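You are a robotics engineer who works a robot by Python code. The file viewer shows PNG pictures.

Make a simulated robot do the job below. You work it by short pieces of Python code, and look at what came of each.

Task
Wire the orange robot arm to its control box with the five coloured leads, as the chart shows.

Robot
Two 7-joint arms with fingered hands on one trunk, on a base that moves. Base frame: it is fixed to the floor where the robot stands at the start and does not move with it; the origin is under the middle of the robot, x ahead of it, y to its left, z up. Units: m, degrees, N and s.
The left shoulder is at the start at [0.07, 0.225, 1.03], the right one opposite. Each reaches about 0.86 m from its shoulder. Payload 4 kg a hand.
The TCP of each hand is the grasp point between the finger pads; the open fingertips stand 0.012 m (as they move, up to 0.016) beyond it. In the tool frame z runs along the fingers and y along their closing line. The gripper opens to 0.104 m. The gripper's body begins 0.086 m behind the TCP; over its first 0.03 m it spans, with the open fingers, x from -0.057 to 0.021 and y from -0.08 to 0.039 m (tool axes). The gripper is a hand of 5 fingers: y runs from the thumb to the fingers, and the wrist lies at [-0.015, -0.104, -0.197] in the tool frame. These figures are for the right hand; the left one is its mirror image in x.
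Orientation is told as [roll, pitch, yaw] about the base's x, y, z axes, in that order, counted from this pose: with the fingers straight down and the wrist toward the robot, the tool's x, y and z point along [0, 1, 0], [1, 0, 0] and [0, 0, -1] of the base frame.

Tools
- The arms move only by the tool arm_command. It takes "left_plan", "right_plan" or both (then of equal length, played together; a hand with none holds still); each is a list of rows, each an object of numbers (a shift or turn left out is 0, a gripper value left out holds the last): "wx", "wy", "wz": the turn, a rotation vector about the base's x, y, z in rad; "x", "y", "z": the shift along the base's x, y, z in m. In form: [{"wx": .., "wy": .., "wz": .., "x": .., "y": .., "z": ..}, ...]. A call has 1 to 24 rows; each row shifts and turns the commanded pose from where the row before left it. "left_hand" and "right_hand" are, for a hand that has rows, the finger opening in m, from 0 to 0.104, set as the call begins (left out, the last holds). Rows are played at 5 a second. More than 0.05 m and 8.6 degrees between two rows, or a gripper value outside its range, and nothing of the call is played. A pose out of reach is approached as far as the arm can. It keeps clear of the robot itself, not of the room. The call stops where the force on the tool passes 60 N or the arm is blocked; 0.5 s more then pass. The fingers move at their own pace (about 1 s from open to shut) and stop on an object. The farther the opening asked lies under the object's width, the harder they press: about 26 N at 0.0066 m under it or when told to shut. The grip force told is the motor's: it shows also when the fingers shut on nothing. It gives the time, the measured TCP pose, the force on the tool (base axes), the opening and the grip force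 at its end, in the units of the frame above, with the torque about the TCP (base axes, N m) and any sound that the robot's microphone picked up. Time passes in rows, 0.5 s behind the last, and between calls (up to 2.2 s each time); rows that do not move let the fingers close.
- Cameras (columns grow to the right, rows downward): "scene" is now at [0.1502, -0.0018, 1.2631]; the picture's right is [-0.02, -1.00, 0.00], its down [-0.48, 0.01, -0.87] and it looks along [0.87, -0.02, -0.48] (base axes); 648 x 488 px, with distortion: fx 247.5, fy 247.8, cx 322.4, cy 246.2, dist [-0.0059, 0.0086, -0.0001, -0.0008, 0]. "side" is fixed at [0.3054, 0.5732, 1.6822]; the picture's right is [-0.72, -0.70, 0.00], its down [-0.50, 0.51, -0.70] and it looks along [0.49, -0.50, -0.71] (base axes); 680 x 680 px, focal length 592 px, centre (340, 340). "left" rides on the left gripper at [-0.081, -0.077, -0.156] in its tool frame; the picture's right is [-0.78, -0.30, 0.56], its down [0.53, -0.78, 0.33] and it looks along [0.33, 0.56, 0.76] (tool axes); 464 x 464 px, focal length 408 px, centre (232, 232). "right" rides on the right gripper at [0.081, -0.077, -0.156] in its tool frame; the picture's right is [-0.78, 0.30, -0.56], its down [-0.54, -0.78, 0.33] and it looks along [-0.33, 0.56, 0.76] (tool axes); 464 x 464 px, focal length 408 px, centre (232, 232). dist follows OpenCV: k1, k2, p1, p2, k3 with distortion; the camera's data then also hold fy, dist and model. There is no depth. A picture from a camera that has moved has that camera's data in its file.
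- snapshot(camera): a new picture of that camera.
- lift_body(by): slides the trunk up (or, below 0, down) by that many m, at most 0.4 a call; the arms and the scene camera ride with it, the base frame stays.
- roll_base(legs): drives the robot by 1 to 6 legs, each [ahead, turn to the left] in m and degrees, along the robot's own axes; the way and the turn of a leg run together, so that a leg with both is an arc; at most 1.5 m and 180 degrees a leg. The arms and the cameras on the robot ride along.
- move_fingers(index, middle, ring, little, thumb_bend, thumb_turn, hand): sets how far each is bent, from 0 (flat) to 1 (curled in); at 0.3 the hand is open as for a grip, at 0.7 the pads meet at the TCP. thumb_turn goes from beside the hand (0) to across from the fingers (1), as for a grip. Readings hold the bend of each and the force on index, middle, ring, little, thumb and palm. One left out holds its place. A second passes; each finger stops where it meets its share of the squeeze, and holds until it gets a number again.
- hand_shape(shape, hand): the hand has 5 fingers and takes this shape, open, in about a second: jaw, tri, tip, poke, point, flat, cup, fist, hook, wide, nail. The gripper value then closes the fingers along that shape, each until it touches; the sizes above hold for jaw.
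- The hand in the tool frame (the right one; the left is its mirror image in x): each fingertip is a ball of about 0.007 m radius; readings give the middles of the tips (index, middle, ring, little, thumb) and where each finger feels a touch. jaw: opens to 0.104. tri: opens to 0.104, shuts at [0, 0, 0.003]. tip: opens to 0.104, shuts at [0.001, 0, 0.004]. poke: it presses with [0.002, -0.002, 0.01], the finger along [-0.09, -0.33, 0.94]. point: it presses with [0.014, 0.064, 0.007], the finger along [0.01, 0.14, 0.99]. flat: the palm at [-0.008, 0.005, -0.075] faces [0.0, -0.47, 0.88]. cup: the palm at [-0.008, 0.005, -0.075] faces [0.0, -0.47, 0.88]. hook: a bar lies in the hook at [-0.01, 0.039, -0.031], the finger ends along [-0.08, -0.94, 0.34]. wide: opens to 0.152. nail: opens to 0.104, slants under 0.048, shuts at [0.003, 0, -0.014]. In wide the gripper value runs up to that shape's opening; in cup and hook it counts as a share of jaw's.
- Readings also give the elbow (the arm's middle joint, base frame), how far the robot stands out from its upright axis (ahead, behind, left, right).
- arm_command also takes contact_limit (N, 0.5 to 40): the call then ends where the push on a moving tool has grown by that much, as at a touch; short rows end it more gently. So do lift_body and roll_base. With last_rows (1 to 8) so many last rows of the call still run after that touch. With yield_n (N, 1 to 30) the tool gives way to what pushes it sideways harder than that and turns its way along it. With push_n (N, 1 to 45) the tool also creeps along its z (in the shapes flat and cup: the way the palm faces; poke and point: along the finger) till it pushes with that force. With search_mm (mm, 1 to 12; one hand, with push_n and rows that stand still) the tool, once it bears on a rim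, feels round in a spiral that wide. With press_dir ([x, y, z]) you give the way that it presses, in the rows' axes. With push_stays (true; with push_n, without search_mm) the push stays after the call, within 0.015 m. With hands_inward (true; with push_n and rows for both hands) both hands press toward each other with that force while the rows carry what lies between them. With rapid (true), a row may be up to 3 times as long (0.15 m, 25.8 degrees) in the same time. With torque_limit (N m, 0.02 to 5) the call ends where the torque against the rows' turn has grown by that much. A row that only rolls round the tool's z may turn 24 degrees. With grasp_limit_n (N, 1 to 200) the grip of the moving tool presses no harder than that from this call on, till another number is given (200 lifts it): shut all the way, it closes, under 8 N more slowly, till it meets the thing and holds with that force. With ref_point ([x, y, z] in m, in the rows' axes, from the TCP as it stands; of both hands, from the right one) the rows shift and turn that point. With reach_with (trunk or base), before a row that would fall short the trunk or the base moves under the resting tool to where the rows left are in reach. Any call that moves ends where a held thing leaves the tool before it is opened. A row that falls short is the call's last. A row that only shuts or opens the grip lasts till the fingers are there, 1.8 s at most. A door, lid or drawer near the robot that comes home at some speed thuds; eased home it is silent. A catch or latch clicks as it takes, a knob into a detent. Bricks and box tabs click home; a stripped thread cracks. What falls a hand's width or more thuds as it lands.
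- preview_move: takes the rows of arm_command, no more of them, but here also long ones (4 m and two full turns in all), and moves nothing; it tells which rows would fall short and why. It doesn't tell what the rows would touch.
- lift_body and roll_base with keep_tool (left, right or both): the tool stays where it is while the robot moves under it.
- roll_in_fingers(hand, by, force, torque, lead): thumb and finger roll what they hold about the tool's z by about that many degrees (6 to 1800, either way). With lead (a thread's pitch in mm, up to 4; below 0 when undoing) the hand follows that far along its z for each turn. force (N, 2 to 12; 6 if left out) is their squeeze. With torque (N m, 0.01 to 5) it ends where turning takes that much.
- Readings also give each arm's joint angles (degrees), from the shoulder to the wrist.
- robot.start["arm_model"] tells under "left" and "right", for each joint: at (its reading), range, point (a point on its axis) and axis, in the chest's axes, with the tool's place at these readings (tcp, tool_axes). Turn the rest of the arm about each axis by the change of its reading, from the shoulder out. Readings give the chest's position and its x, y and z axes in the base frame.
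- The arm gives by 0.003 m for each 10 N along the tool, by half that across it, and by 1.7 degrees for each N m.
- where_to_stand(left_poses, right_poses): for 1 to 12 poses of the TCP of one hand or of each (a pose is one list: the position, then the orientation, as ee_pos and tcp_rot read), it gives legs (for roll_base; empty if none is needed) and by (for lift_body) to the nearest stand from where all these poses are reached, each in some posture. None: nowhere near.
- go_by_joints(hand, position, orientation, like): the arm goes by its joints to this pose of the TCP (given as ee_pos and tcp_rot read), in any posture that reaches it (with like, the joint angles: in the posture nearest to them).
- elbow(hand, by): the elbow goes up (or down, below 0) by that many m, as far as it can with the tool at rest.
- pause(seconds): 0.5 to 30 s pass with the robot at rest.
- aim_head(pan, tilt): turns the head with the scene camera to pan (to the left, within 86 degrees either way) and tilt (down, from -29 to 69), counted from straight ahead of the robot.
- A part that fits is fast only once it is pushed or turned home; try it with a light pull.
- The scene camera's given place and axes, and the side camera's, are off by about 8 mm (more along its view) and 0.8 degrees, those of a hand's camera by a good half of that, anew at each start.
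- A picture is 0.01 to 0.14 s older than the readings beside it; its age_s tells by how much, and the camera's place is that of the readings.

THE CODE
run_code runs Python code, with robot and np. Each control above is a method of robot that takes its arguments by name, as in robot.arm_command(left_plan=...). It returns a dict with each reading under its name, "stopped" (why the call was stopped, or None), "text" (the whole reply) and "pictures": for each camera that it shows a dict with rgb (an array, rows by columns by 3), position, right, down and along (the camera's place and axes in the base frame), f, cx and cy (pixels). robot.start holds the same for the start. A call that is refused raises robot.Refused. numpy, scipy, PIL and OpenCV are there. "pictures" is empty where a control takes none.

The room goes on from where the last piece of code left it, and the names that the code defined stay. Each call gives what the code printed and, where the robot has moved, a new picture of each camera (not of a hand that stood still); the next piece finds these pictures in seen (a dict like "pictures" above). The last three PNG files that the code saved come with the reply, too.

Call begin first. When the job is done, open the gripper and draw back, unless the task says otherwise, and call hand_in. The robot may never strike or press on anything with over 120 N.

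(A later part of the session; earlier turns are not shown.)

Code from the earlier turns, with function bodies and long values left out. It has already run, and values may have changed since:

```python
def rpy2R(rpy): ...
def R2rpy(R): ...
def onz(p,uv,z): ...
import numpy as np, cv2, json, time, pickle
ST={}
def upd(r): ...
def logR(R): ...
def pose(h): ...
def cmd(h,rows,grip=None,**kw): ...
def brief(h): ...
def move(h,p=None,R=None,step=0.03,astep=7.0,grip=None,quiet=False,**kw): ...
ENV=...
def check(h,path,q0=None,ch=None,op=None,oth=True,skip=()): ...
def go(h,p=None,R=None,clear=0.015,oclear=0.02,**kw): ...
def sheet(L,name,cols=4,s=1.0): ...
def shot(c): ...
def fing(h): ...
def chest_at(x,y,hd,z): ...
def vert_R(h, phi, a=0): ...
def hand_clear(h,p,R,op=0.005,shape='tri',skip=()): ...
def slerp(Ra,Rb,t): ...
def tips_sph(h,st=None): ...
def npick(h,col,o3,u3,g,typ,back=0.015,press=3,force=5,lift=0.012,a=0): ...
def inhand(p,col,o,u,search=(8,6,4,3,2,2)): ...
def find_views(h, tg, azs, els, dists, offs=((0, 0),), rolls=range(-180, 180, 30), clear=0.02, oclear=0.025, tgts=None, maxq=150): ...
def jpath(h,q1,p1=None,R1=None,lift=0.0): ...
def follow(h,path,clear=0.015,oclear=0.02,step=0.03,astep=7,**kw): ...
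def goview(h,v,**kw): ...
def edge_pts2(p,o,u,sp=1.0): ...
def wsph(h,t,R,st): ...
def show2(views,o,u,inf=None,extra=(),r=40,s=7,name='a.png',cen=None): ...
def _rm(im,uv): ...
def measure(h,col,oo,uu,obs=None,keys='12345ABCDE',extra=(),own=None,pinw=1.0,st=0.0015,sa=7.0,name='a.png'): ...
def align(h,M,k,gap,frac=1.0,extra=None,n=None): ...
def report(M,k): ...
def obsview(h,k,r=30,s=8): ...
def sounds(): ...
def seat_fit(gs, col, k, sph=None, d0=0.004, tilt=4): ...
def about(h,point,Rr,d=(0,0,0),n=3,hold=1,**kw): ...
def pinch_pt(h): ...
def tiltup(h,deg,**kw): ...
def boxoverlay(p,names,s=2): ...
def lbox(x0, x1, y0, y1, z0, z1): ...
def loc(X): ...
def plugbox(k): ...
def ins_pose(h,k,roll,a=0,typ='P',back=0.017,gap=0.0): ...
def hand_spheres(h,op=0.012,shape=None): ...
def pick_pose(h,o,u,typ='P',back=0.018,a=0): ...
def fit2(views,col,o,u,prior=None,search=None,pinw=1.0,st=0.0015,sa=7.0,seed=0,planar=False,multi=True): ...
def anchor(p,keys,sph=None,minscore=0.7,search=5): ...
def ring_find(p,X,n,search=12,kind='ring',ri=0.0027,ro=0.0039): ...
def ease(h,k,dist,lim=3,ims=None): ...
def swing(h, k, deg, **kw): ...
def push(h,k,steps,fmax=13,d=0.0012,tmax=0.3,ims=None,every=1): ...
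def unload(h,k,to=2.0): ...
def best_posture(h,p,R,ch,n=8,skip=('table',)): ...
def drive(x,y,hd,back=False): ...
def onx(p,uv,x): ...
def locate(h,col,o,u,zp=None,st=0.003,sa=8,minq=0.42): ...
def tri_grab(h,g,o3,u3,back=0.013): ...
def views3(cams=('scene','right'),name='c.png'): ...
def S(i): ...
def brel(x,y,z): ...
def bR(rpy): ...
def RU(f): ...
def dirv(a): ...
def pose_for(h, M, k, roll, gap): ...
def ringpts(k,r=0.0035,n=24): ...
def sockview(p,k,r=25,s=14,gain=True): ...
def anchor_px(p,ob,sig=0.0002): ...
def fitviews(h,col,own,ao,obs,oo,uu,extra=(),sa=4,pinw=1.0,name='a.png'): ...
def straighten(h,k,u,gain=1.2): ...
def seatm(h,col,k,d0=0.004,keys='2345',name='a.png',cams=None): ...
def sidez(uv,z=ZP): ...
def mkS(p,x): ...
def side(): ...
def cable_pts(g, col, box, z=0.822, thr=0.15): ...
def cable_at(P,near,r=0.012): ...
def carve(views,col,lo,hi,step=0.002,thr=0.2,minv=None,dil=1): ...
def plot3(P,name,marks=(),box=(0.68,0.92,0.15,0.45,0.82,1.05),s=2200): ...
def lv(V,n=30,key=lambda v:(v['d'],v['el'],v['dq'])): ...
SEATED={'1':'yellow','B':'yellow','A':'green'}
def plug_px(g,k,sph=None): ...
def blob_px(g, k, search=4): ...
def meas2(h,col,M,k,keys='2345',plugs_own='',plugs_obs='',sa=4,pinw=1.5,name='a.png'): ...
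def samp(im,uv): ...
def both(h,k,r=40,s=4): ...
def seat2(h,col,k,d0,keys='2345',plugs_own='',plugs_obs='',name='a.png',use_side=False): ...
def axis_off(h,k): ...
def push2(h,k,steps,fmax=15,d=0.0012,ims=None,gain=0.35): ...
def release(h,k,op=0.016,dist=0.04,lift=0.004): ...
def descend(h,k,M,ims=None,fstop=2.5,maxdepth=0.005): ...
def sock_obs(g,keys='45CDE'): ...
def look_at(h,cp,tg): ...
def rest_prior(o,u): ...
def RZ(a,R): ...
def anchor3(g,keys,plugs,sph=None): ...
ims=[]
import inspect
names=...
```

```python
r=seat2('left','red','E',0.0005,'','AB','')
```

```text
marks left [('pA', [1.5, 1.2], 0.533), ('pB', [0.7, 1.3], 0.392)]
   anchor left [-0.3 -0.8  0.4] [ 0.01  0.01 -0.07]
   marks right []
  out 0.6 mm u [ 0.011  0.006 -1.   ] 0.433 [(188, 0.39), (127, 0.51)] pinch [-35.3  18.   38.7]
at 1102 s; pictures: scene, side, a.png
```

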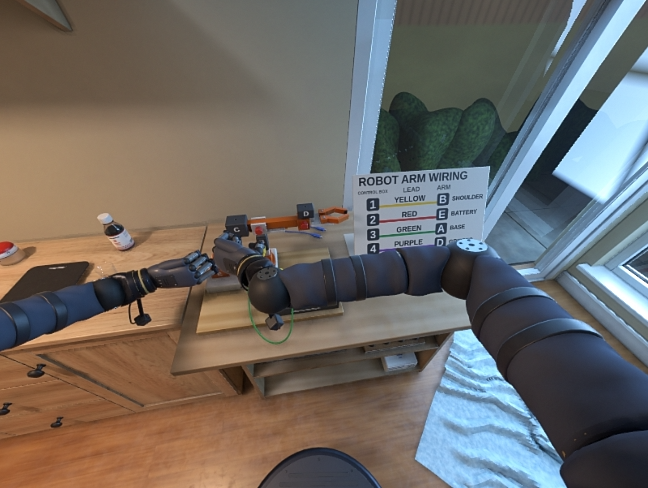

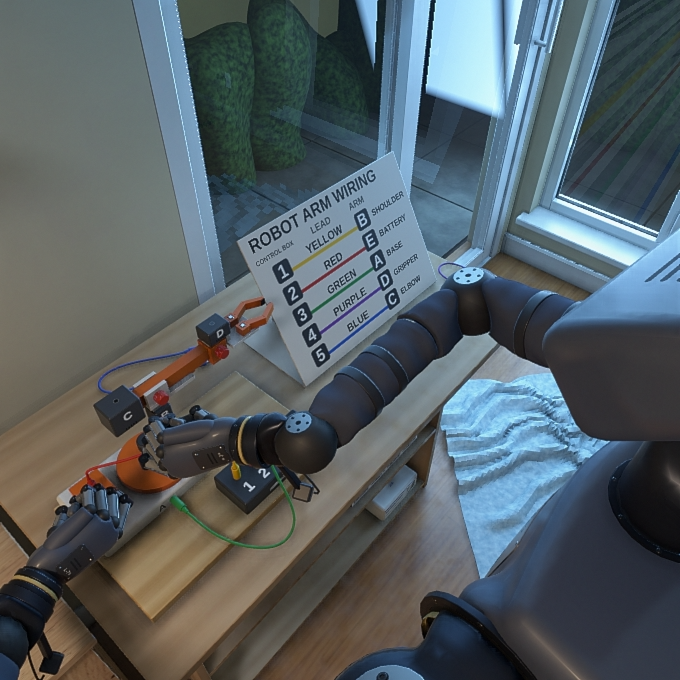

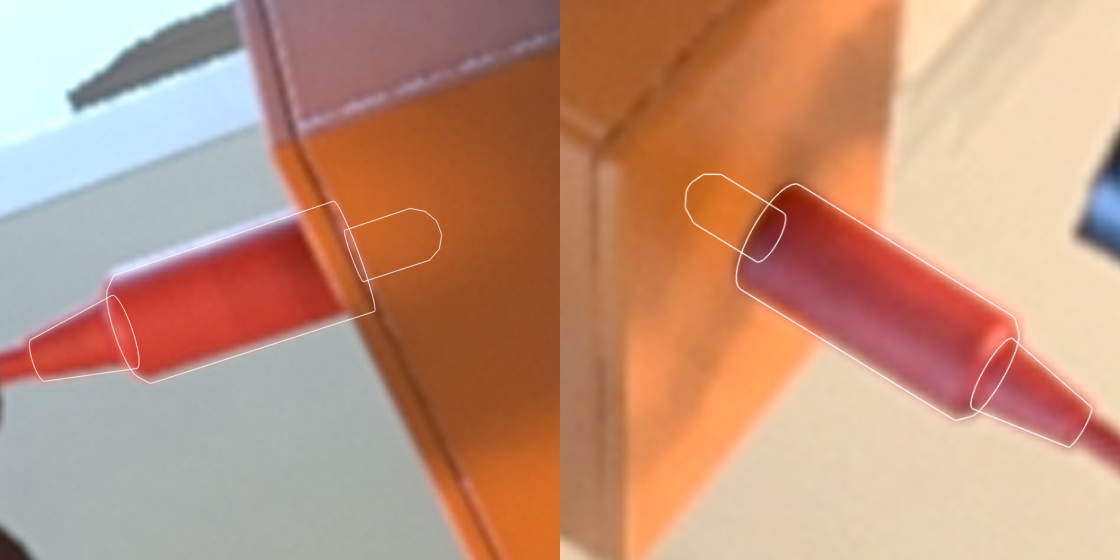

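```python
p,R=pose('right')
print(p,R2rpy(R))
path=[(p+np.array([-0.05,-0.01,0.02]),R),(p+np.array([-0.13,-0.06,0.08]),R)]
print(check('right',path))
pl,Rl=pose('left')
print(check('left',[(pl+np.array([-0.05,0.03,0.03]),Rl),(pl+np.array([-0.12,0.04,0.13]),Rl)]))
print(ENV['C'],ENV['D'],ENV['fore'],ENV['grip'],ENV['wshelf'],ENV['wbracket'],ENV['cab'],ENV['bottle'])
```

```text
[0.7933 0.3945 1.0301] [-75.6   5.7  85. ]
{'ik': np.float64(0.0001), 'env': 0.1041, 'what': 'C:12', 'other': 0.098, 'q': array([ 79.,  12., -92., 134.,   5., -86.,  -2.])}
{'ik': np.float64(0.0001), 'env': 0.0811, 'what': 'batt:21', 'other': 0.065, 'q': array([ 71.,  97., -95., 114.,  11.,  43., -16.])}
(array([0.8639, 0.4248, 1.0216]), array([0.0225, 0.0245, 0.0216]), array([[ 0.9982, -0.0602,  0.    ],
       [ 0.0602,  0.9982,  0.    ],
       [ 0.    ,  0.    ,  1.    ]])) (array([0.874 , 0.2496, 1.0342]), array([0.017 , 0.018 , 0.0292]), array([[ 0.9982, -0.0602,  0.    ],
       [ 0.0602,  0.9982,  0.    ],
       [ 0.    ,  0.    ,  1.    ]])) (array([0.8705, 0.3165, 1.02  ]), array([0.0105, 0.085 , 0.012 ]), array([[ 0.9982, -0.0602,  0.    ],
       [ 0.0602,  0.9982,  0.    ],
       [ 0.    ,  0.    ,  1.    ]])) (array([0.8784, 0.1843, 1.024 ]), array([0.0305, 0.0475, 0.014 ]), array([[ 0.9982, -0.0602,  0.    ],
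       [ 0.0602,  0.9982,  0.    ],
       [ 0.    ,  0.    ,  1.    ]])) (array([1.045, 1.17 , 1.475]), array([0.125, 0.62 , 0.035]), array([[1., 0., 0.],
       [0., 1., 0.],
       [0., 0., 1.]])) (array([1.08 , 0.755, 1.41 ]), array([0.09 , 0.025, 0.05 ]), array([[1., 0., 0.],
       [0., 1., 0.],
       [0., 0., 1.]])) (array([0.9505, 1.2186, 0.3995]), array([0.25  , 0.5975, 0.3995]), array([[ 0.9982, -0.0602,  0.    ],
       [ 0.0602,  0.9982,  0.    ],
       [ 0.    ,  0.    ,  1.    ]])) (array([1.045, 0.905, 0.87 ]), array([0.035, 0.035, 0.075]), array([[ 0.9986, -0.0523,  0.    ],
       [ 0.0523,  0.9986,  0.    ],
       [ 0.    ,  0.    ,  1.    ]]))
at 1102 s; pictures: none, as the robot has not moved
```

```python
follow('right',path)
follow('left',[(pl+np.array([-0.05,0.03,0.03]),Rl),(pl+np.array([-0.12,0.04,0.13]),Rl)])
brief('left');brief('right')
```

```text
right pos [0.6619, 0.335, 1.111] rot [-75.5, 5.6, 85.2] F [-0.3, 0.5, 0.0] open 0.0221 gf 0.0 q [79.3, 11.7, -91.5, 133.5, 5.2, -86.0, -1.4] stop None
left pos [0.7151, 0.5528, 1.0709] rot [78.7, -6.9, -114.8] F [0.4, -0.1, 0.0] open 0.016 gf 0.0 q [67.5, 97.5, -91.3, 113.6, 11.4, 43.1, -16.4] stop None
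left pos [0.7151, 0.5528, 1.0709] rot [78.7, -6.9, -114.8] F [0.4, -0.1, 0.0] open 0.016 gf 0.0 q [67.5, 97.5, -91.3, 113.6, 11.4, 43.1, -16.4] stop None
right pos [0.6639, 0.3356, 1.1104] rot [-75.5, 5.7, 85.1] F [0.3, 0.0, 0.2] open 0.0221 gf 0.0 q [79.3, 11.6, -91.5, 133.3, 5.2, -86.1, -1.4] stop None
at 1106 s; pictures: scene, right, left, side
```

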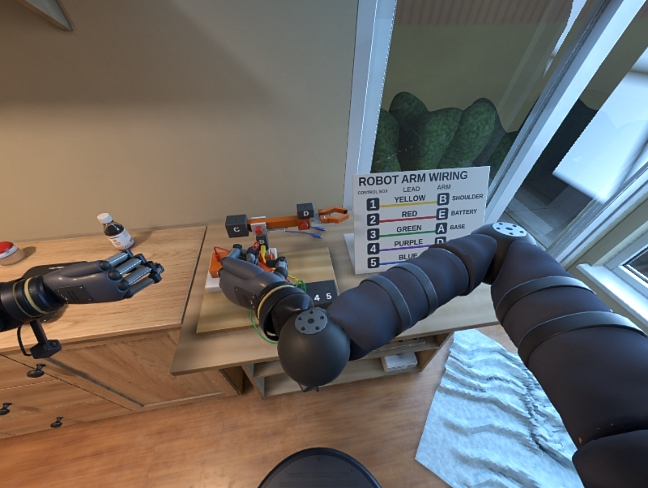

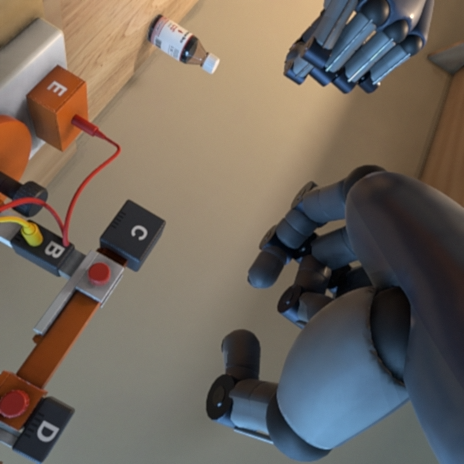

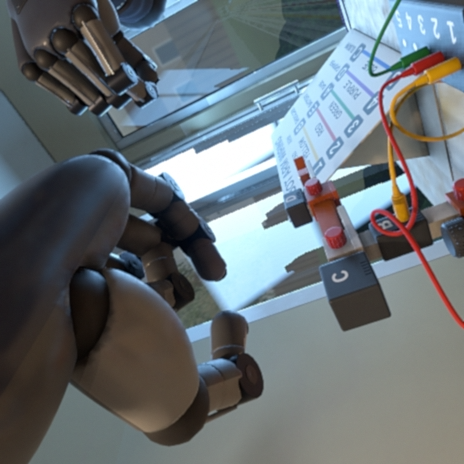

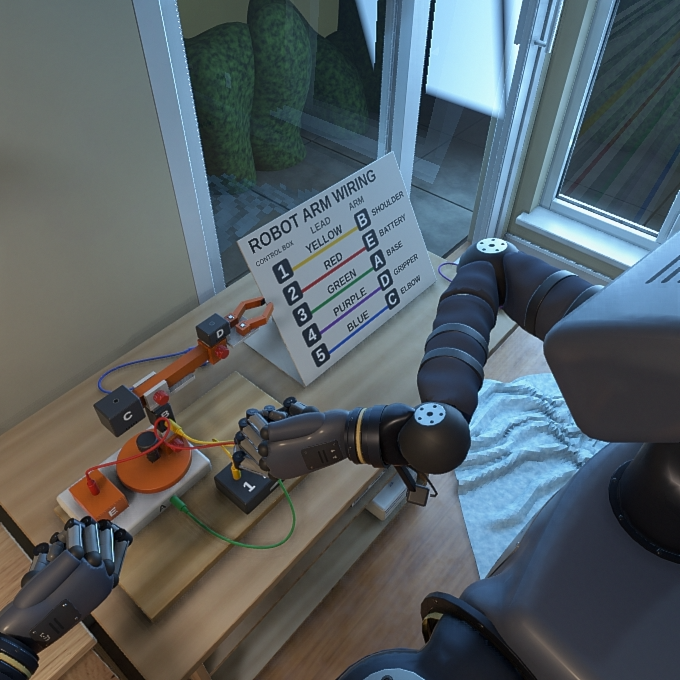

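```python
print([k for k in ST.keys()])
print(ST.get('base'),ST.get('chest'))
pR=brel(0.5,-0.3,1.15); RR=bR([0,-20,15])
p,R=pose('right')
path=[(p+np.array([0.0,-0.15,0.06]),slerp(R,RR,0.3)),(pR,RR)]
print(check('right',path))
pl,Rl=pose('left')
pL=brel(0.45,0.25,1.15); RL=bR([0,-20,-15])
print(check('left',[(pL,RL)]))
```

```text
['stopped', 'text', 'time', 'left_ee_pos', 'left_tcp_rot', 'left_wrist_force', 'left_mean force', 'left_torque', 'left_opening', 'left_grip_force', 'left_shape', 'left_bend', 'left_finger forces', 'left_fingertips', 'left_joint angles', 'left_elbow', 'right_ee_pos', 'right_tcp_rot', 'right_wrist_force', 'right_mean force', 'right_torque', 'right_opening', 'right_grip_force', 'right_shape', 'right_bend', 'right_finger forces', 'right_fingertips', 'right_joint angles', 'right_elbow', 'trunk travel left (down, up)', 'robot x, y, heading', 'stands out', 'chest position', 'chest axes', 'head pan, tilt', "left joints allow a turn about the tool's z of", "right joints allow a turn about the tool's z of", 'right_touch', 'stopped in row 5 (right hand)', 'stopped in row 4 (right hand)', 'stopped in row 10 (right hand)', 'stopped in row 12 (right hand)', 'stopped in row 9 (right hand)', 'stopped in row 3 (right hand)', 'left_touch', 'stopped in row 9 (left hand)', 'stopped in row 3 (left hand)', 'stopped in row 11 (left hand)', 'heard', 'stopped in row 8 (left hand)', 'stopped in row 12 (left hand)', 'stopped in row 7 (right hand)', 'stopped in row 11 (right hand)', 'stopped in row 10 (left hand)', 'stopped in row 7 (left hand)', 'stopped in row 6 (right hand)', 'stopped in row 16 (left hand)']
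None None
{'ik': np.float64(0.0382), 'env': 0.2025, 'what': 'D:8', 'other': 0.168, 'q': array([ 62.,  85., -45., 129.,  69., -55.,  35.])}
{'ik': np.float64(0.0097), 'env': 0.1658, 'what': 'C:9', 'other': 0.097, 'q': array([ 95.,  85., -76., 141.,  64., -60.,  50.])}
at 1106 s; pictures: none, as the robot has not moved
```

```python
p,R=pose('right')
print(pR)
for f in (0.0,0.15,0.3,0.5):
  for d in ([0.0,-0.15,0.06],[0.02,-0.3,0.06],[0.04,-0.3,0.03]):
    path=[(p+np.array(d),slerp(R,RR,f)),(pR,RR)]
    c=check('right',path); print(f,d,c['ik'],c['env'],c['q'])
for pL in (brel(0.5,0.25,1.15),brel(0.5,0.32,1.15)):
    print(check('left',[(pL,RL)]))
print(ST['stands out'],ST['trunk travel left (down, up)'],ST['chest position'])
```

```text
[ 0.6941 -0.0682  1.15  ]
0.0 [0.0, -0.15, 0.06] 0.0517 0.1971 [ 85.  86. -69. 129.  70. -53.  36.]
0.0 [0.02, -0.3, 0.06] 0.0437 0.1788 [ 98.  86. -82. 129.  70. -52.  36.]
0.0 [0.04, -0.3, 0.03] 0.0276 0.1675 [ 95.  86. -79. 129.  70. -53.  36.]
0.15 [0.0, -0.15, 0.06] 0.0467 0.1994 [ 76.  86. -59. 129.  69. -54.  36.]
0.15 [0.02, -0.3, 0.06] 0.0453 0.1782 [ 91.  86. -75. 129.  70. -53.  36.]
0.15 [0.04, -0.3, 0.03] 0.0278 0.1671 [ 89.  86. -73. 129.  70. -53.  36.]
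0.3 [0.0, -0.15, 0.06] 0.0382 0.2025 [ 62.  85. -45. 129.  69. -55.  35.]
0.3 [0.02, -0.3, 0.06] 0.0444 0.1788 [ 85.  86. -69. 129.  70. -53.  36.]
0.3 [0.04, -0.3, 0.03] 0.0276 0.1676 [ 84.  86. -68. 129.  70. -53.  36.]
0.5 [0.0, -0.15, 0.06] 0.0245 0.2041 [ 43.  81. -23. 129.  68. -60.  33.]
0.5 [0.02, -0.3, 0.06] 0.0391 0.1808 [ 75.  86. -59. 129.  69. -54.  36.]
0.5 [0.04, -0.3, 0.03] 0.0241 0.1689 [ 76.  86. -60. 129.  70. -54.  36.]
{'ik': np.float64(0.0002), 'env': 0.1449, 'what': 'C:8', 'other': 0.088, 'q': array([ 89.,  78., -73., 132.,  62., -60.,  47.])}
{'ik': np.float64(0.0003), 'env': 0.1571, 'what': 'C:8', 'other': 0.121, 'q': array([  4., 115.,  -3., 127.,  75., -25.,  44.])}
[0.477, 0.27, 0.615, 0.339] [-0.72, 0.22] [0.2216, 0.2742, 1.2247]
at 1106 s; pictures: none, as the robot has not moved
```

```python
def rows_for(h,path,n=6):
    p,R=pose(h); rows=[]
    for (p2,R2) in path:
        w=logR(R2@R.T); d=p2-p
        for i in range(n): rows.append(dict(x=d[0]/n,y=d[1]/n,z=d[2]/n,wx=w[0]/n,wy=w[1]/n,wz=w[2]/n))
        p,R=p2,R2
    return rows
p,R=pose('right')
print(logR(RR@R.T))
for f,d in ((0.0,[0.04,-0.3,0.03]),(0.5,[0.04,-0.3,0.03]),(0.3,[0.02,-0.15,0.04])):
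    r=robot.preview_move(right_plan=rows_for('right',[(p+np.array(d),slerp(R,RR,f)),(pR,RR)]))
    print(r['text'][:600])
```

```text
[ 1.2217  0.7473 -0.9258]
right hand would fall short: row 3, 4, 5, 6, 7, 8, 9, 10, 11 (row 3: joint 4 at its end (1 is at the shoulder); short by 0.042 m and 0.0 degrees; another posture of the arm reaches the last pose; with reach_with the robot looks for a place from which the rows are in reach)
right fingertips at the last pose, as now bent (base frame): [[0.705, -0.063, 1.17], [0.675, -0.08, 1.193], [0.672, -0.097, 1.201], [0.671, -0.108, 1.206], [0.67, -0.07, 1.158]]
right hand would fall short: row 3, 4, 5, 6, 7, 8, 9 (row 3: joint 4 at its end (1 is at the shoulder); short by 0.026 m and 4.0 degrees; another posture of the arm reaches the last pose; with reach_with the robot looks for a place from which the rows are in reach)
right fingertips at the last pose, as now bent (base frame): [[0.705, -0.063, 1.17], [0.675, -0.08, 1.193], [0.672, -0.097, 1.201], [0.671, -0.108, 1.206], [0.67, -0.07, 1.158]]
right hand would fall short: row 6, 7, 8, 9, 10 (row 6: joint 4 at its end (1 is at the shoulder); short by 0.024 m and 4.0 degrees; another posture of the arm reaches the last pose; with reach_with the robot looks for a place from which the rows are in reach)
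right fingertips at the last pose, as now bent (base frame): [[0.704, -0.063, 1.17], [0.675, -0.08, 1.193], [0.672, -0.097, 1.201], [0.671, -0.108, 1.206], [0.67, -0.07, 1.158]]
at 1106 s; pictures: scene, side
```

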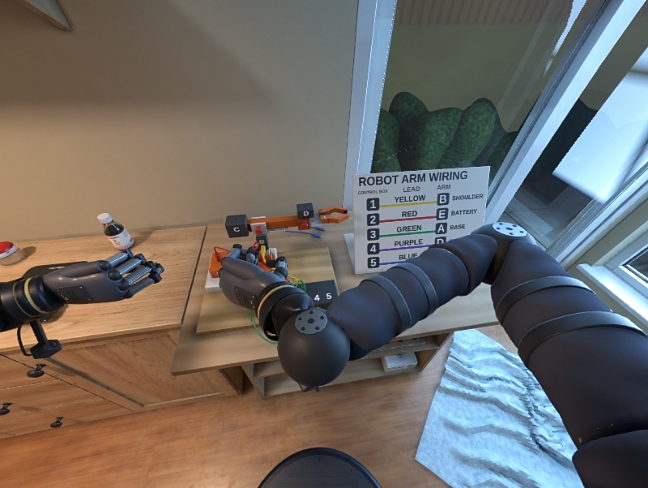

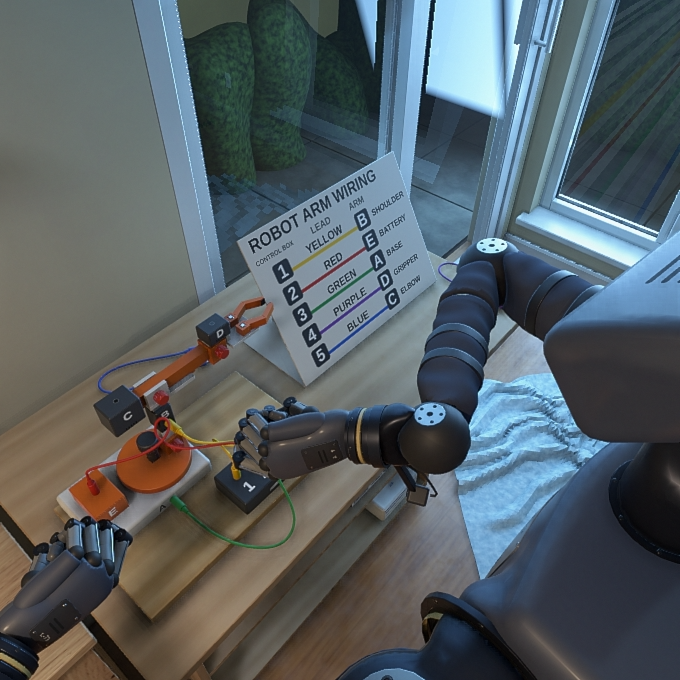

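```python
p,R=pose('right')
best=None
for f,d in ((0.7,[0.05,-0.12,0.08]),(0.8,[0.06,-0.15,0.08]),(0.9,[0.08,-0.15,0.08]),(0.6,[0.08,-0.12,0.09])):
    path=[(p+np.array(d),slerp(R,RR,f)),(pR+np.array([0.02,0,0]),RR)]
    c=check('right',path); print(f,d,c)
    if best is None and c['ik']<0.003 and c['env']>0.06 and c['other']>0.04: best=path
if best is not None:
    follow('right',best)
    go('left',brel(0.5,0.3,1.15),RL)
```

```text
0.7 [0.05, -0.12, 0.08] {'ik': np.float64(0.0), 'env': 0.1878, 'what': 'D:8', 'other': 0.15, 'q': array([ 35.,  61.,  -6., 125.,  62., -77.,  23.])}
0.8 [0.06, -0.15, 0.08] {'ik': np.float64(0.0001), 'env': 0.1808, 'what': 'D:8', 'other': 0.15, 'q': array([ 35.,  61.,  -6., 125.,  62., -77.,  23.])}
0.9 [0.08, -0.15, 0.08] {'ik': np.float64(0.0001), 'env': 0.1697, 'what': 'D:8', 'other': 0.147, 'q': array([ 35.,  58.,  -4., 125.,  60., -80.,  22.])}
0.6 [0.08, -0.12, 0.09] {'ik': np.float64(0.0001), 'env': 0.177, 'what': 'D:9', 'other': 0.155, 'q': array([ 40.,  70., -16., 125.,  65., -68.,  28.])}
right pos [0.7112, -0.0684, 1.1528] rot [0.3, -20.2, 10.0] F [0.5, 0.6, 0.0] open 0.0221 gf 0.0 q [35.1, 60.7, -5.5, 125.6, 61.8, -78.0, 23.7] stop None
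left pos [0.7465, 0.531, 1.1503] rot [0.0, -19.9, -19.8] F [0.7, 0.6, 0.1] open 0.016 gf 0.1 q [35.4, 74.8, -12.5, 128.2, 66.9, -66.3, 30.1] stop None
   err mm 1.8 deg 0.1
at 1114 s; pictures: scene, right, left, side
```

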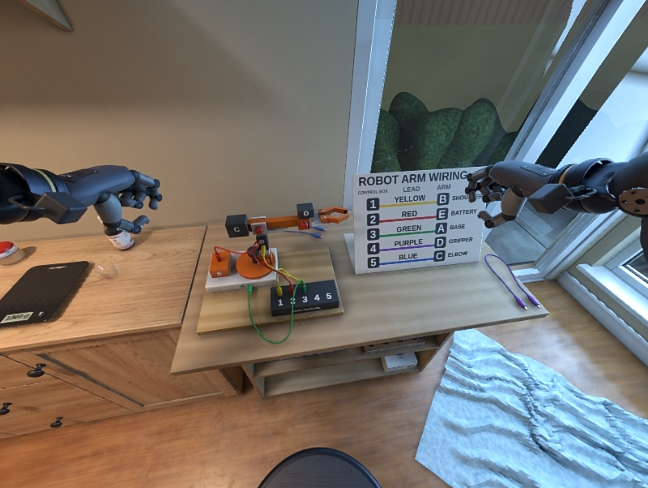

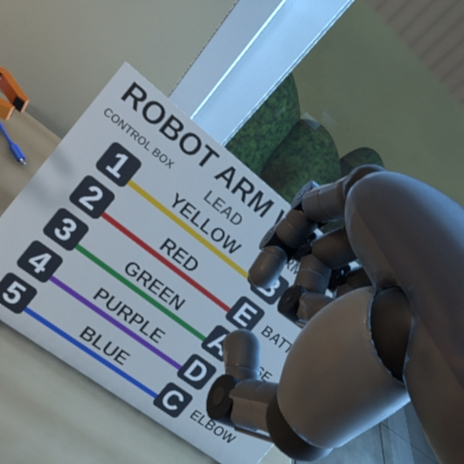

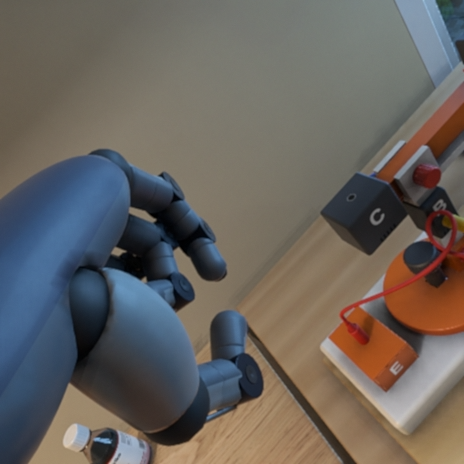

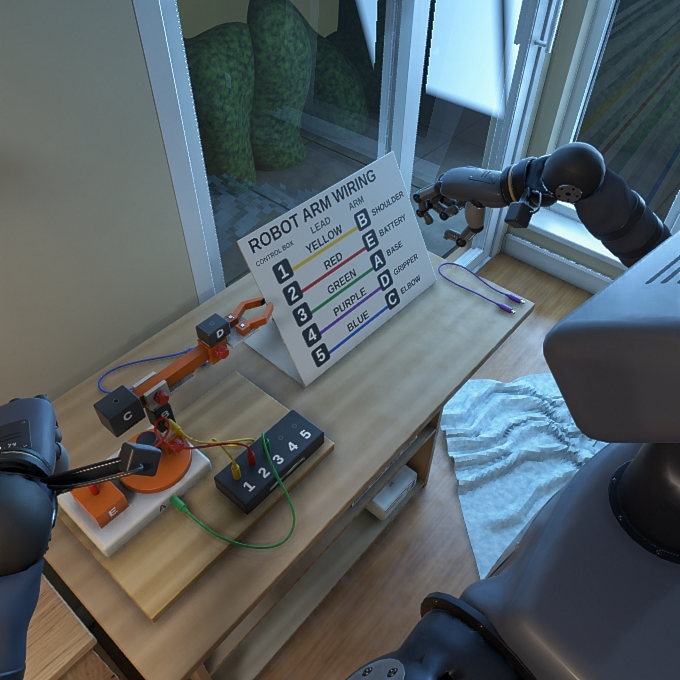

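```python
r=robot.roll_base(legs=[[-0.10,0]]); upd(r); print(ST['robot x, y, heading'],r['stopped'])
drive(0.12,0.045,-4,back=True)
print(ST['robot x, y, heading'],ST['chest position'])
```

```text
[0.1221, 0.2823, -4.6] None
base [0.1208, 0.0415, -5.2] None [0.562, 0.27, 0.62, 0.592]
[0.1208, 0.0415, -5.2] [0.1206, 0.0431, 1.224]
at 1125 s; pictures: scene, right, left, side
```

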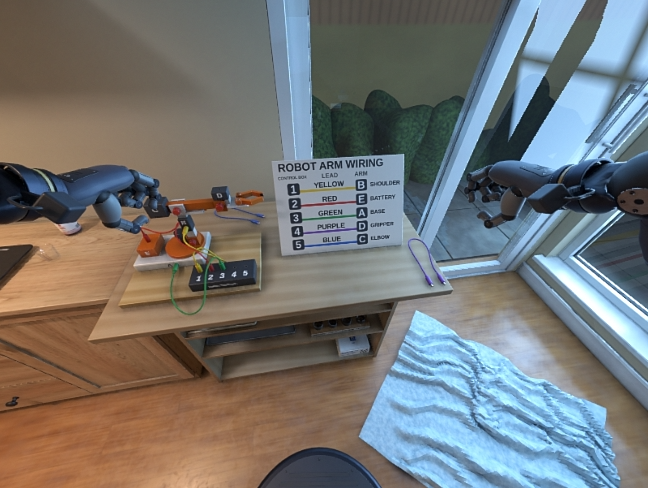

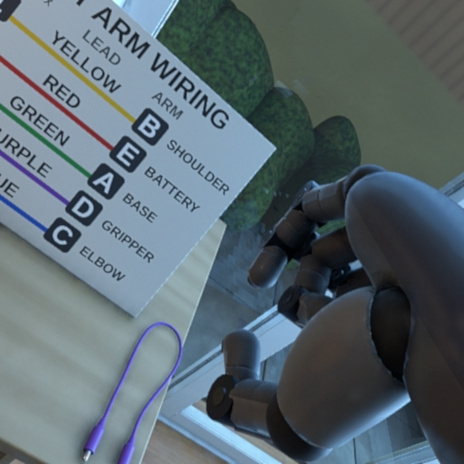

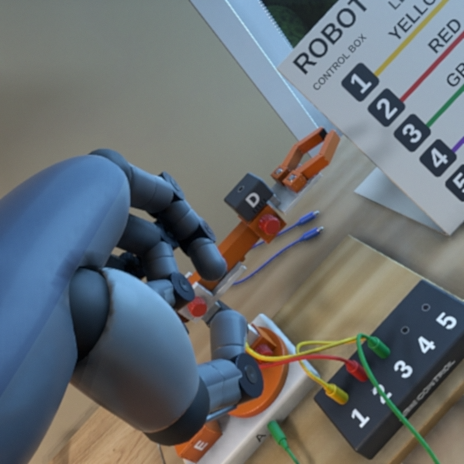

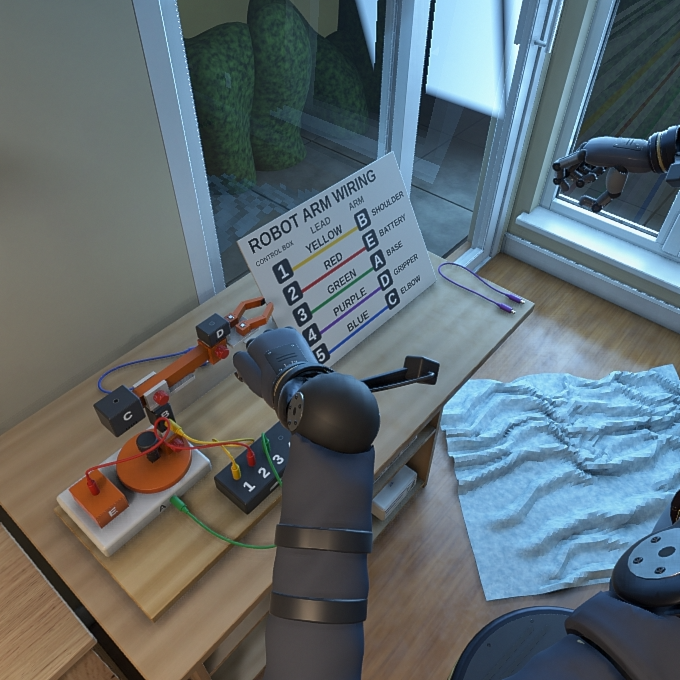

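```python
g=shot('right')
P=cable_pts(g,'purple',(0.70,0.92,-0.42,-0.30)) if False else None
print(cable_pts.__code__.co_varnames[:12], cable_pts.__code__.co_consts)
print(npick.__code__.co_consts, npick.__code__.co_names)
for uv in [(161,323),(146,330),(135,350),(180,335),(181,360),(165,385),(104,420),(85,460),(133,437),(136,316),(183,345),(225,222),(157,420)]:
    print(uv,np.round(onz(g,uv,0.822),4))
print(ENV['chart'],ENV['table'])
```

```text
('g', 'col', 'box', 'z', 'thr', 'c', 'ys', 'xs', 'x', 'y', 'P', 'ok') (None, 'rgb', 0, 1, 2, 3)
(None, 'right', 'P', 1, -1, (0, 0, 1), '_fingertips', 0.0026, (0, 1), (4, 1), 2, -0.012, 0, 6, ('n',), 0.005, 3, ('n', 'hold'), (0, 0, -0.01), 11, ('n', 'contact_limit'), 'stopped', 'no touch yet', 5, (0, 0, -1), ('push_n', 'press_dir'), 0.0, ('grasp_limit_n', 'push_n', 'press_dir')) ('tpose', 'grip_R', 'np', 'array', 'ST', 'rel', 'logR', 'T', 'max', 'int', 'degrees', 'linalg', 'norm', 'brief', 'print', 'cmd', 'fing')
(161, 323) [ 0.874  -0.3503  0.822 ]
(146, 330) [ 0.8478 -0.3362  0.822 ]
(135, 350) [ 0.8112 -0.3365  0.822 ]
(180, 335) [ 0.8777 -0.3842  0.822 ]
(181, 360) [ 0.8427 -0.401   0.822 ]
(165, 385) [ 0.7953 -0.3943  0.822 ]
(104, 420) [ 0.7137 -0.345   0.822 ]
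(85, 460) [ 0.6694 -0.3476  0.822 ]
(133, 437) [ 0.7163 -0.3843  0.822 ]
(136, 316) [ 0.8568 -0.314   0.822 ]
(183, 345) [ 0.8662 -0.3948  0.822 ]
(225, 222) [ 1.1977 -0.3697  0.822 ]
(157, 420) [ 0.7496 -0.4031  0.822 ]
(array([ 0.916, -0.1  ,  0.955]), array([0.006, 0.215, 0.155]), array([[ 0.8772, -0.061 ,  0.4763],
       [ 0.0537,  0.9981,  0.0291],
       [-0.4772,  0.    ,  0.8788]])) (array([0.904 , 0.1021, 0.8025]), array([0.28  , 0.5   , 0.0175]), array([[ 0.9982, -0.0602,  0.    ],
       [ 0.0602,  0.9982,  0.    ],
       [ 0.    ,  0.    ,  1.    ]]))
at 1125 s; pictures: none, as the robot has not moved
```

```python
o=np.array([0.877,-0.364,0.826])
for ang in (90,100,80,-90):
    u=np.array([np.cos(np.radians(ang)),np.sin(np.radians(ang)),0])
    p,R=pick_pose('right',o,u,'P',0.0,0)
    print(ang,p,R2rpy(R),hand_clear('right',p,R,0.015,'nail',skip=('table',)))
    if ang==90:
        for st in ((0.12,0.042,-5,1.224),(0.12,0.042,-5,1.12),(0.2,0.04,-5,1.224),(0.2,0.04,-5,1.15),(0.18,0.04,-5,1.15)):
            print(st,best_posture('right',p,R,chest_at(*st)))
```

```text
90 [ 0.8775 -0.367   0.814 ] [ 0.  0. -0.] (0.028, 'chart:56')
(0.12, 0.042, -5, 1.224) []
(0.12, 0.042, -5, 1.12) []
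(0.2, 0.04, -5, 1.224) [(0.119, 'chart:7', 48, [47, 28, -31, 50, 43, -51, -3]), (0.119, 'chart:7', 8, [43, 17, -3, 50, -156, 58, 164])]
(0.2, 0.04, -5, 1.15) [(0.119, 'chart:7', 54, [50, 32, -31, 60, 43, -61, 2]), (0.119, 'chart:7', 6, [98, 35, -141, 60, 113, -20, 15])]
(0.18, 0.04, -5, 1.15) [(0.119, 'chart:7', 50, [54, 29, -32, 52, 43, -59, -1]), (0.119, 'chart:7', 6, [96, 31, -141, 52, 125, -21, 5])]
100 [ 0.878  -0.3669  0.814 ] [ 0.  0. 10.] (0.0238, 'chart:0')
80 [ 0.877 -0.367  0.814] [  0.   0. -10.] (0.0302, 'chart:56')
-90 [ 0.8765 -0.361   0.814 ] [  0.   0. 180.] (-0.0099, 'chart:70')
at 1125 s; pictures: none, as the robot has not moved
```

```python
r=robot.roll_base(legs=[[0.075,0]]); upd(r); print(ST['robot x, y, heading'],r['stopped'])
r=robot.lift_body(by=-0.03); upd(r)
u=np.array([0,1.,0])
p,R=pick_pose('right',o,u,'P',0.0,0)
path=[(np.array([0.76,-0.38,1.05]),bR([0,-5,5])),(p+np.array([-0.02,-0.005,0.12]),R),(p+np.array([0,0,0.05]),R)]
c=check('right',path,skip=('table',)); print(c)
if c['ik']<0.003 and c['env']>0.015:
    follow('right',path,grip=0.015)
```

```text
[0.1977, 0.0345, -4.8] None
{'ik': np.float64(0.0001), 'env': 0.0299, 'what': 'chart:1', 'other': 0.326, 'q': array([ 51.,  33., -33.,  60.,  44., -61.,   3.])}
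right pos [0.8795, -0.3683, 0.864] rot [0.1, 0.3, 0.0] F [0.3, -0.6, 0.9] open 0.0161 gf 0.0 q [51.2, 32.0, -31.9, 59.1, 43.5, -61.6, 1.9] stop None
at 1132 s; pictures: scene, right, left, side
```

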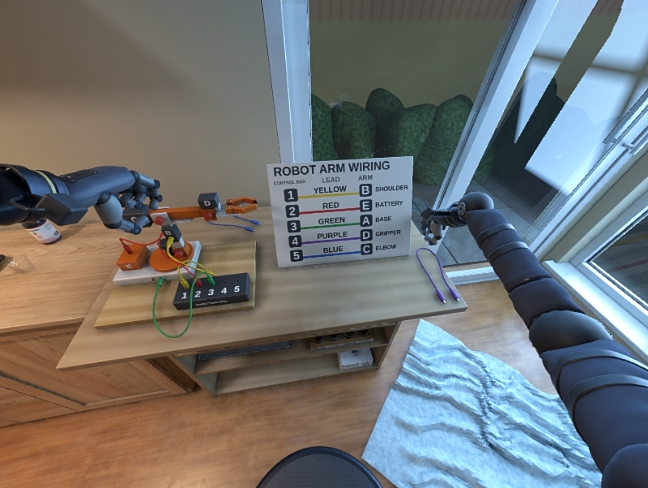

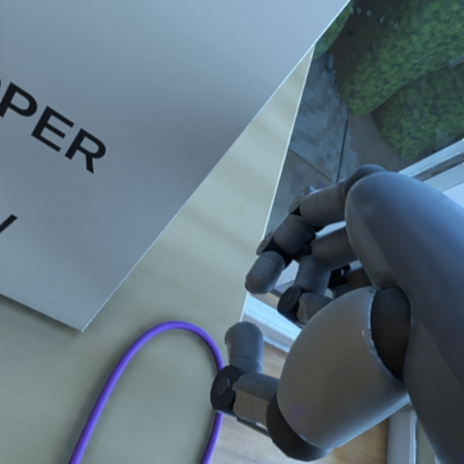

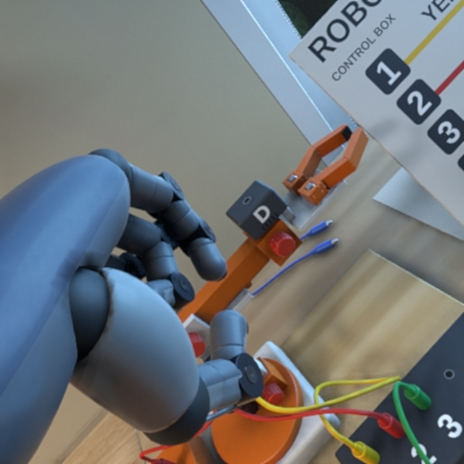

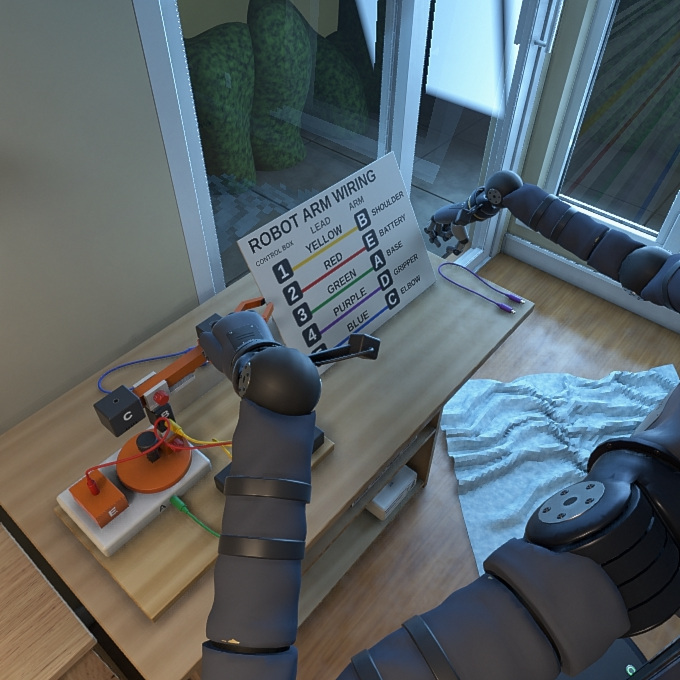

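```python
g=shot('right')
P=cable_pts(g,'purple',(90,310,225,420))
print(len(P))
for near in ([0.877,-0.355],[0.879,-0.362],[0.879,-0.368],[0.877,-0.375]):
    c,u=cable_at(P,np.array(near),r=0.008); print(near,np.round(c,4),np.round(u,3))
for uv in [(82,332),(247,290),(315,48),(222,415),(213,462)]:
    print(uv,np.round(onz(g,uv,0.82),4))
```

```text
0
Traceback (most recent call last):
  File "code205", line 5, in <module>
    c,u=cable_at(P,np.array(near),r=0.008); print(near,np.round(c,4),np.round(u,3))
        ~~~~~~~~^^^^^^^^^^^^^^^^^^^^^^^^^^
  File "code133", line 7, in cable_at
    c=P[np.linalg.norm(P[:,:2]-np.asarray(near)[:2],axis=1).argmin()]
        ~~~~~~~~~~~~~~~~~~~~~~~~~~~~~~~~~~~~~~~~~~~~~~~~~~~~~~~~~~^^
ValueError: attempt to get argmin of an empty sequence
at 1132 s; pictures: none, as the robot has not moved
```

```python
for box in ((0.80,0.92,-0.42,-0.32),(0.80,-0.42,0.92,-0.32)):
    P=cable_pts(g,'purple',box); print(box,len(P))
    if len(P): break
for near in ([0.877,-0.355],[0.879,-0.362],[0.879,-0.368],[0.877,-0.375]):
    c,u=cable_at(P,np.array(near),r=0.008); print(near,np.round(c,4),np.round(u,3))
for uv in [(82,332),(247,290),(315,48),(222,415),(213,462),(172,325),(195,330),(210,343)]:
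    print(uv,np.round(onz(g,uv,0.821),4))
```

```text
(0.8, 0.92, -0.42, -0.32) 2211
[0.877, -0.355] [ 0.8751 -0.3558  0.822 ] [-0.5    0.866  0.   ]
[0.879, -0.362] [ 0.8778 -0.3621  0.822 ] [-0.267  0.964  0.   ]
[0.879, -0.368] [ 0.8787 -0.3678  0.822 ] [-0.044  0.999  0.   ]
[0.877, -0.375] [ 0.8779 -0.3754  0.822 ] [0.268 0.963 0.   ]
(82, 332) [ 0.8511 -0.3161  0.821 ]
(247, 290) [ 0.9176 -0.3917  0.821 ]
(315, 48) [ 1.1831 -0.3785  0.821 ]
(222, 415) [ 0.8461 -0.4011  0.821 ]
(213, 462) [ 0.8243 -0.4042  0.821 ]
(172, 325) [ 0.8751 -0.3556  0.821 ]
(195, 330) [ 0.879 -0.369  0.821]
(210, 343) [ 0.8768 -0.3802  0.821 ]
at 1132 s; pictures: none, as the robot has not moved
```

```python
c,u=cable_at(P,np.array([0.879,-0.366]),r=0.008); print(c,u)
npick('right','purple',np.array([c[0],c[1],0.826]),u,g,'P',back=0,lift=0.02)
```

```text
[ 0.8786 -0.3658  0.822 ] [-0.1224  0.9925  0.    ]
right pos [0.8789, -0.3697, 0.8126] rot [0.0, -0.2, 6.9] F [-0.3, -0.4, 1.3] open 0.0162 gf 0.0 q [49.5, 29.8, -31.3, 50.6, 49.5, -54.3, -12.3] stop stopped in row 11 (right hand): the force on the tool changed by as much as was asked; the commanded pose now lies on the row's line, as far along as the tool got
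  right open 0.0159 gf 0.0 ff [3.0, 0.0, 0.0, 0.0, 0.1, 0.1] F [-0.46, -0.59, 2.8] tips [0.0029, 0.0149, -0.0135] [0.0022, -0.0162, -0.0146] ['right_touch: [[0.006, 0.0117, -0.0073], -, -, -, -]']
  right open 0.0 gf 5.4 ff [2.8, 0.0, 0.0, 0.0, 0.2, 0.0] F [0.75, -0.45, 3.31] tips [0.0043, 0.0054, -0.0134] [0.0031, -0.0079, -0.0137] ['right_touch: [[0.0068, 0.0077, -0.0059], -, -, -, -]']
right pos [0.8785, -0.3693, 0.8324] rot [-0.1, -0.3, 6.9] F [1.2, 0.2, 0.2] open 0.0 gf 4.7 q [50.2, 30.8, -31.1, 53.3, 49.1, -56.9, -10.7] stop None
  right open 0.0 gf 4.7 ff [0.0, 0.0, 0.0, 0.0, 0.0, 0.0] F [0.75, -0.45, 3.31] tips [0.0043, 0.0054, -0.0134] [0.0031, -0.0079, -0.0137] []
at 1142 s; pictures: scene, right, side
```

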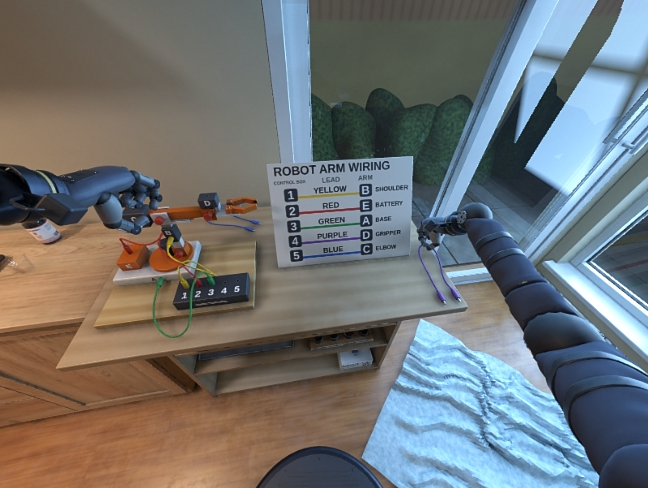

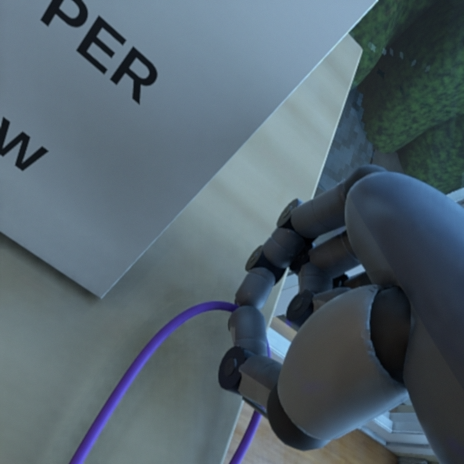

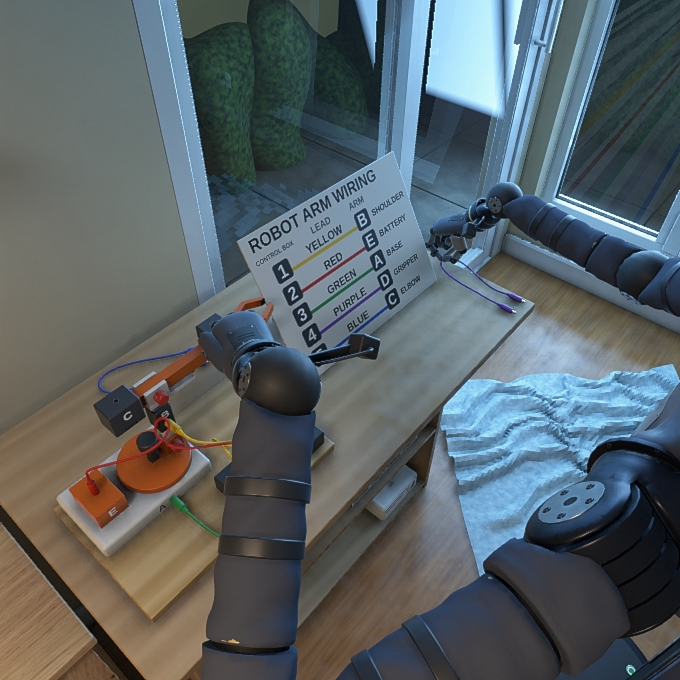

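```python
p,R=pose('right')
path=[(np.array([0.865,-0.368,0.88]),R),(np.array([0.82,-0.362,0.95]),R)]
print(check('right',path,skip=('table',)))
follow('right',path,step=0.006,clear=0.0) if False else [move('right',pp,RR_,step=0.006,quiet=True) for pp,RR_ in path]
brief('right');fing('right')
```

```text
{'ik': np.float64(0.0002), 'env': 0.0286, 'what': 'chart:3', 'other': 0.326, 'q': array([ 48.,  42., -28.,  82.,  51., -75.,   3.])}
right pos [0.8207, -0.3622, 0.9503] rot [0.0, -0.2, 7.0] F [0.1, 0.3, 0.6] open 0.0 gf 4.7 q [48.0, 42.0, -27.0, 81.2, 51.0, -75.0, 2.5] stop None
  right open 0.0 gf 4.7 ff [0.1, 0.1, 0.0, 0.0, 0.0, 0.1] F [0.75, -0.45, 3.31] tips [0.0043, 0.0054, -0.0134] [0.0031, -0.0079, -0.0137] []
at 1148 s; pictures: scene, right, side
```

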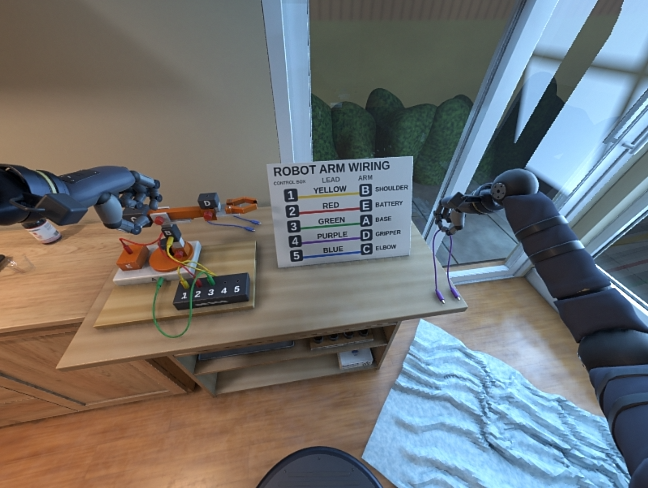

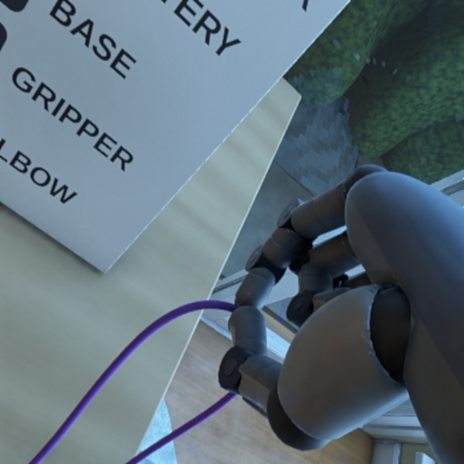

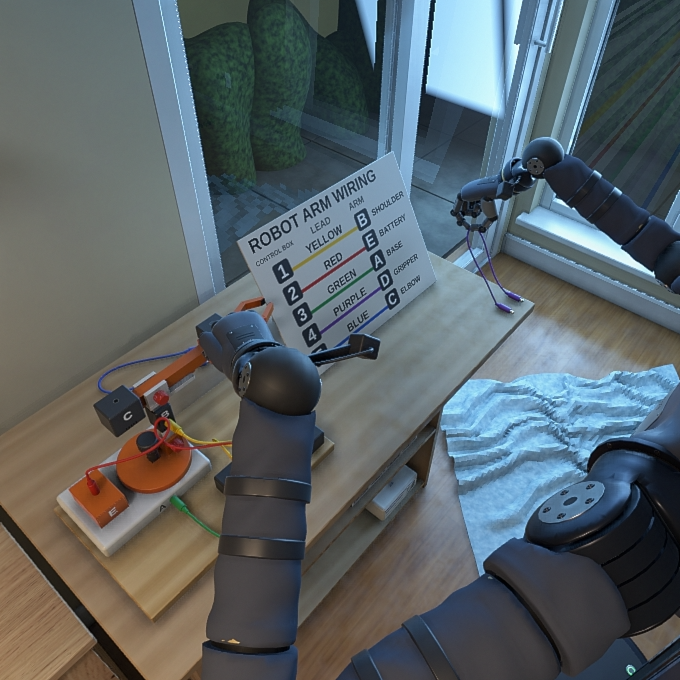

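```python
p,R=pose('right')
R90=rpy2R([0,0,87])
path=[(np.array([0.78,-0.345,1.01]),rpy2R([0,0,20])),(np.array([0.755,-0.30,1.045]),rpy2R([0,0,50])),(np.array([0.74,-0.22,1.05]),R90)]
print(check('right',path,skip=('table',)))
print(check('right',path+[(np.array([0.745,-0.10,0.95]),R90),(np.array([0.75,0.0,0.83]),R90)],skip=('table',)))
```

```text
{'ik': np.float64(0.0), 'env': 0.1274, 'what': 'chart:4', 'other': 0.326, 'q': array([  63.,   33.,  -31.,   79.,   90., -105.,  -54.])}
{'ik': np.float64(0.0001), 'env': 0.046, 'what': 'shelf:12', 'other': 0.326, 'q': array([ 48.,  11., -47.,  71.,  70., -78., -54.])}
at 1148 s; pictures: none, as the robot has not moved
```

```python
R75=rpy2R([0,0,76])
path=[(np.array([0.78,-0.345,1.01]),rpy2R([0,0,20])),(np.array([0.75,-0.31,1.04]),rpy2R([0,0,48])),(np.array([0.72,-0.24,1.045]),R75)]
c=check('right',path,skip=('table',)); print(c)
if c['ik']<0.003:
    for pp,R_ in path: move('right',pp,R_,step=0.007,astep=3,quiet=True)
brief('right');fing('right')
```

```text
{'ik': np.float64(0.0001), 'env': 0.1274, 'what': 'chart:4', 'other': 0.326, 'q': array([  58.,   40.,  -28.,   88.,   89., -101.,  -44.])}
right pos [0.7205, -0.2411, 1.0435] rot [0.2, 0.0, 76.1] F [-1.0, -0.4, -0.2] open 0.0 gf 5.2 q [57.5, 39.1, -27.0, 87.5, 88.5, -101.5, -44.4] stop None
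  right open 0.0 gf 5.2 ff [0.0, 0.0, 0.0, 0.1, 0.1, 0.0] F [0.75, -0.45, 3.31] tips [0.0043, 0.0054, -0.0134] [0.0031, -0.0079, -0.0137] []
at 1157 s; pictures: scene, right, side
```

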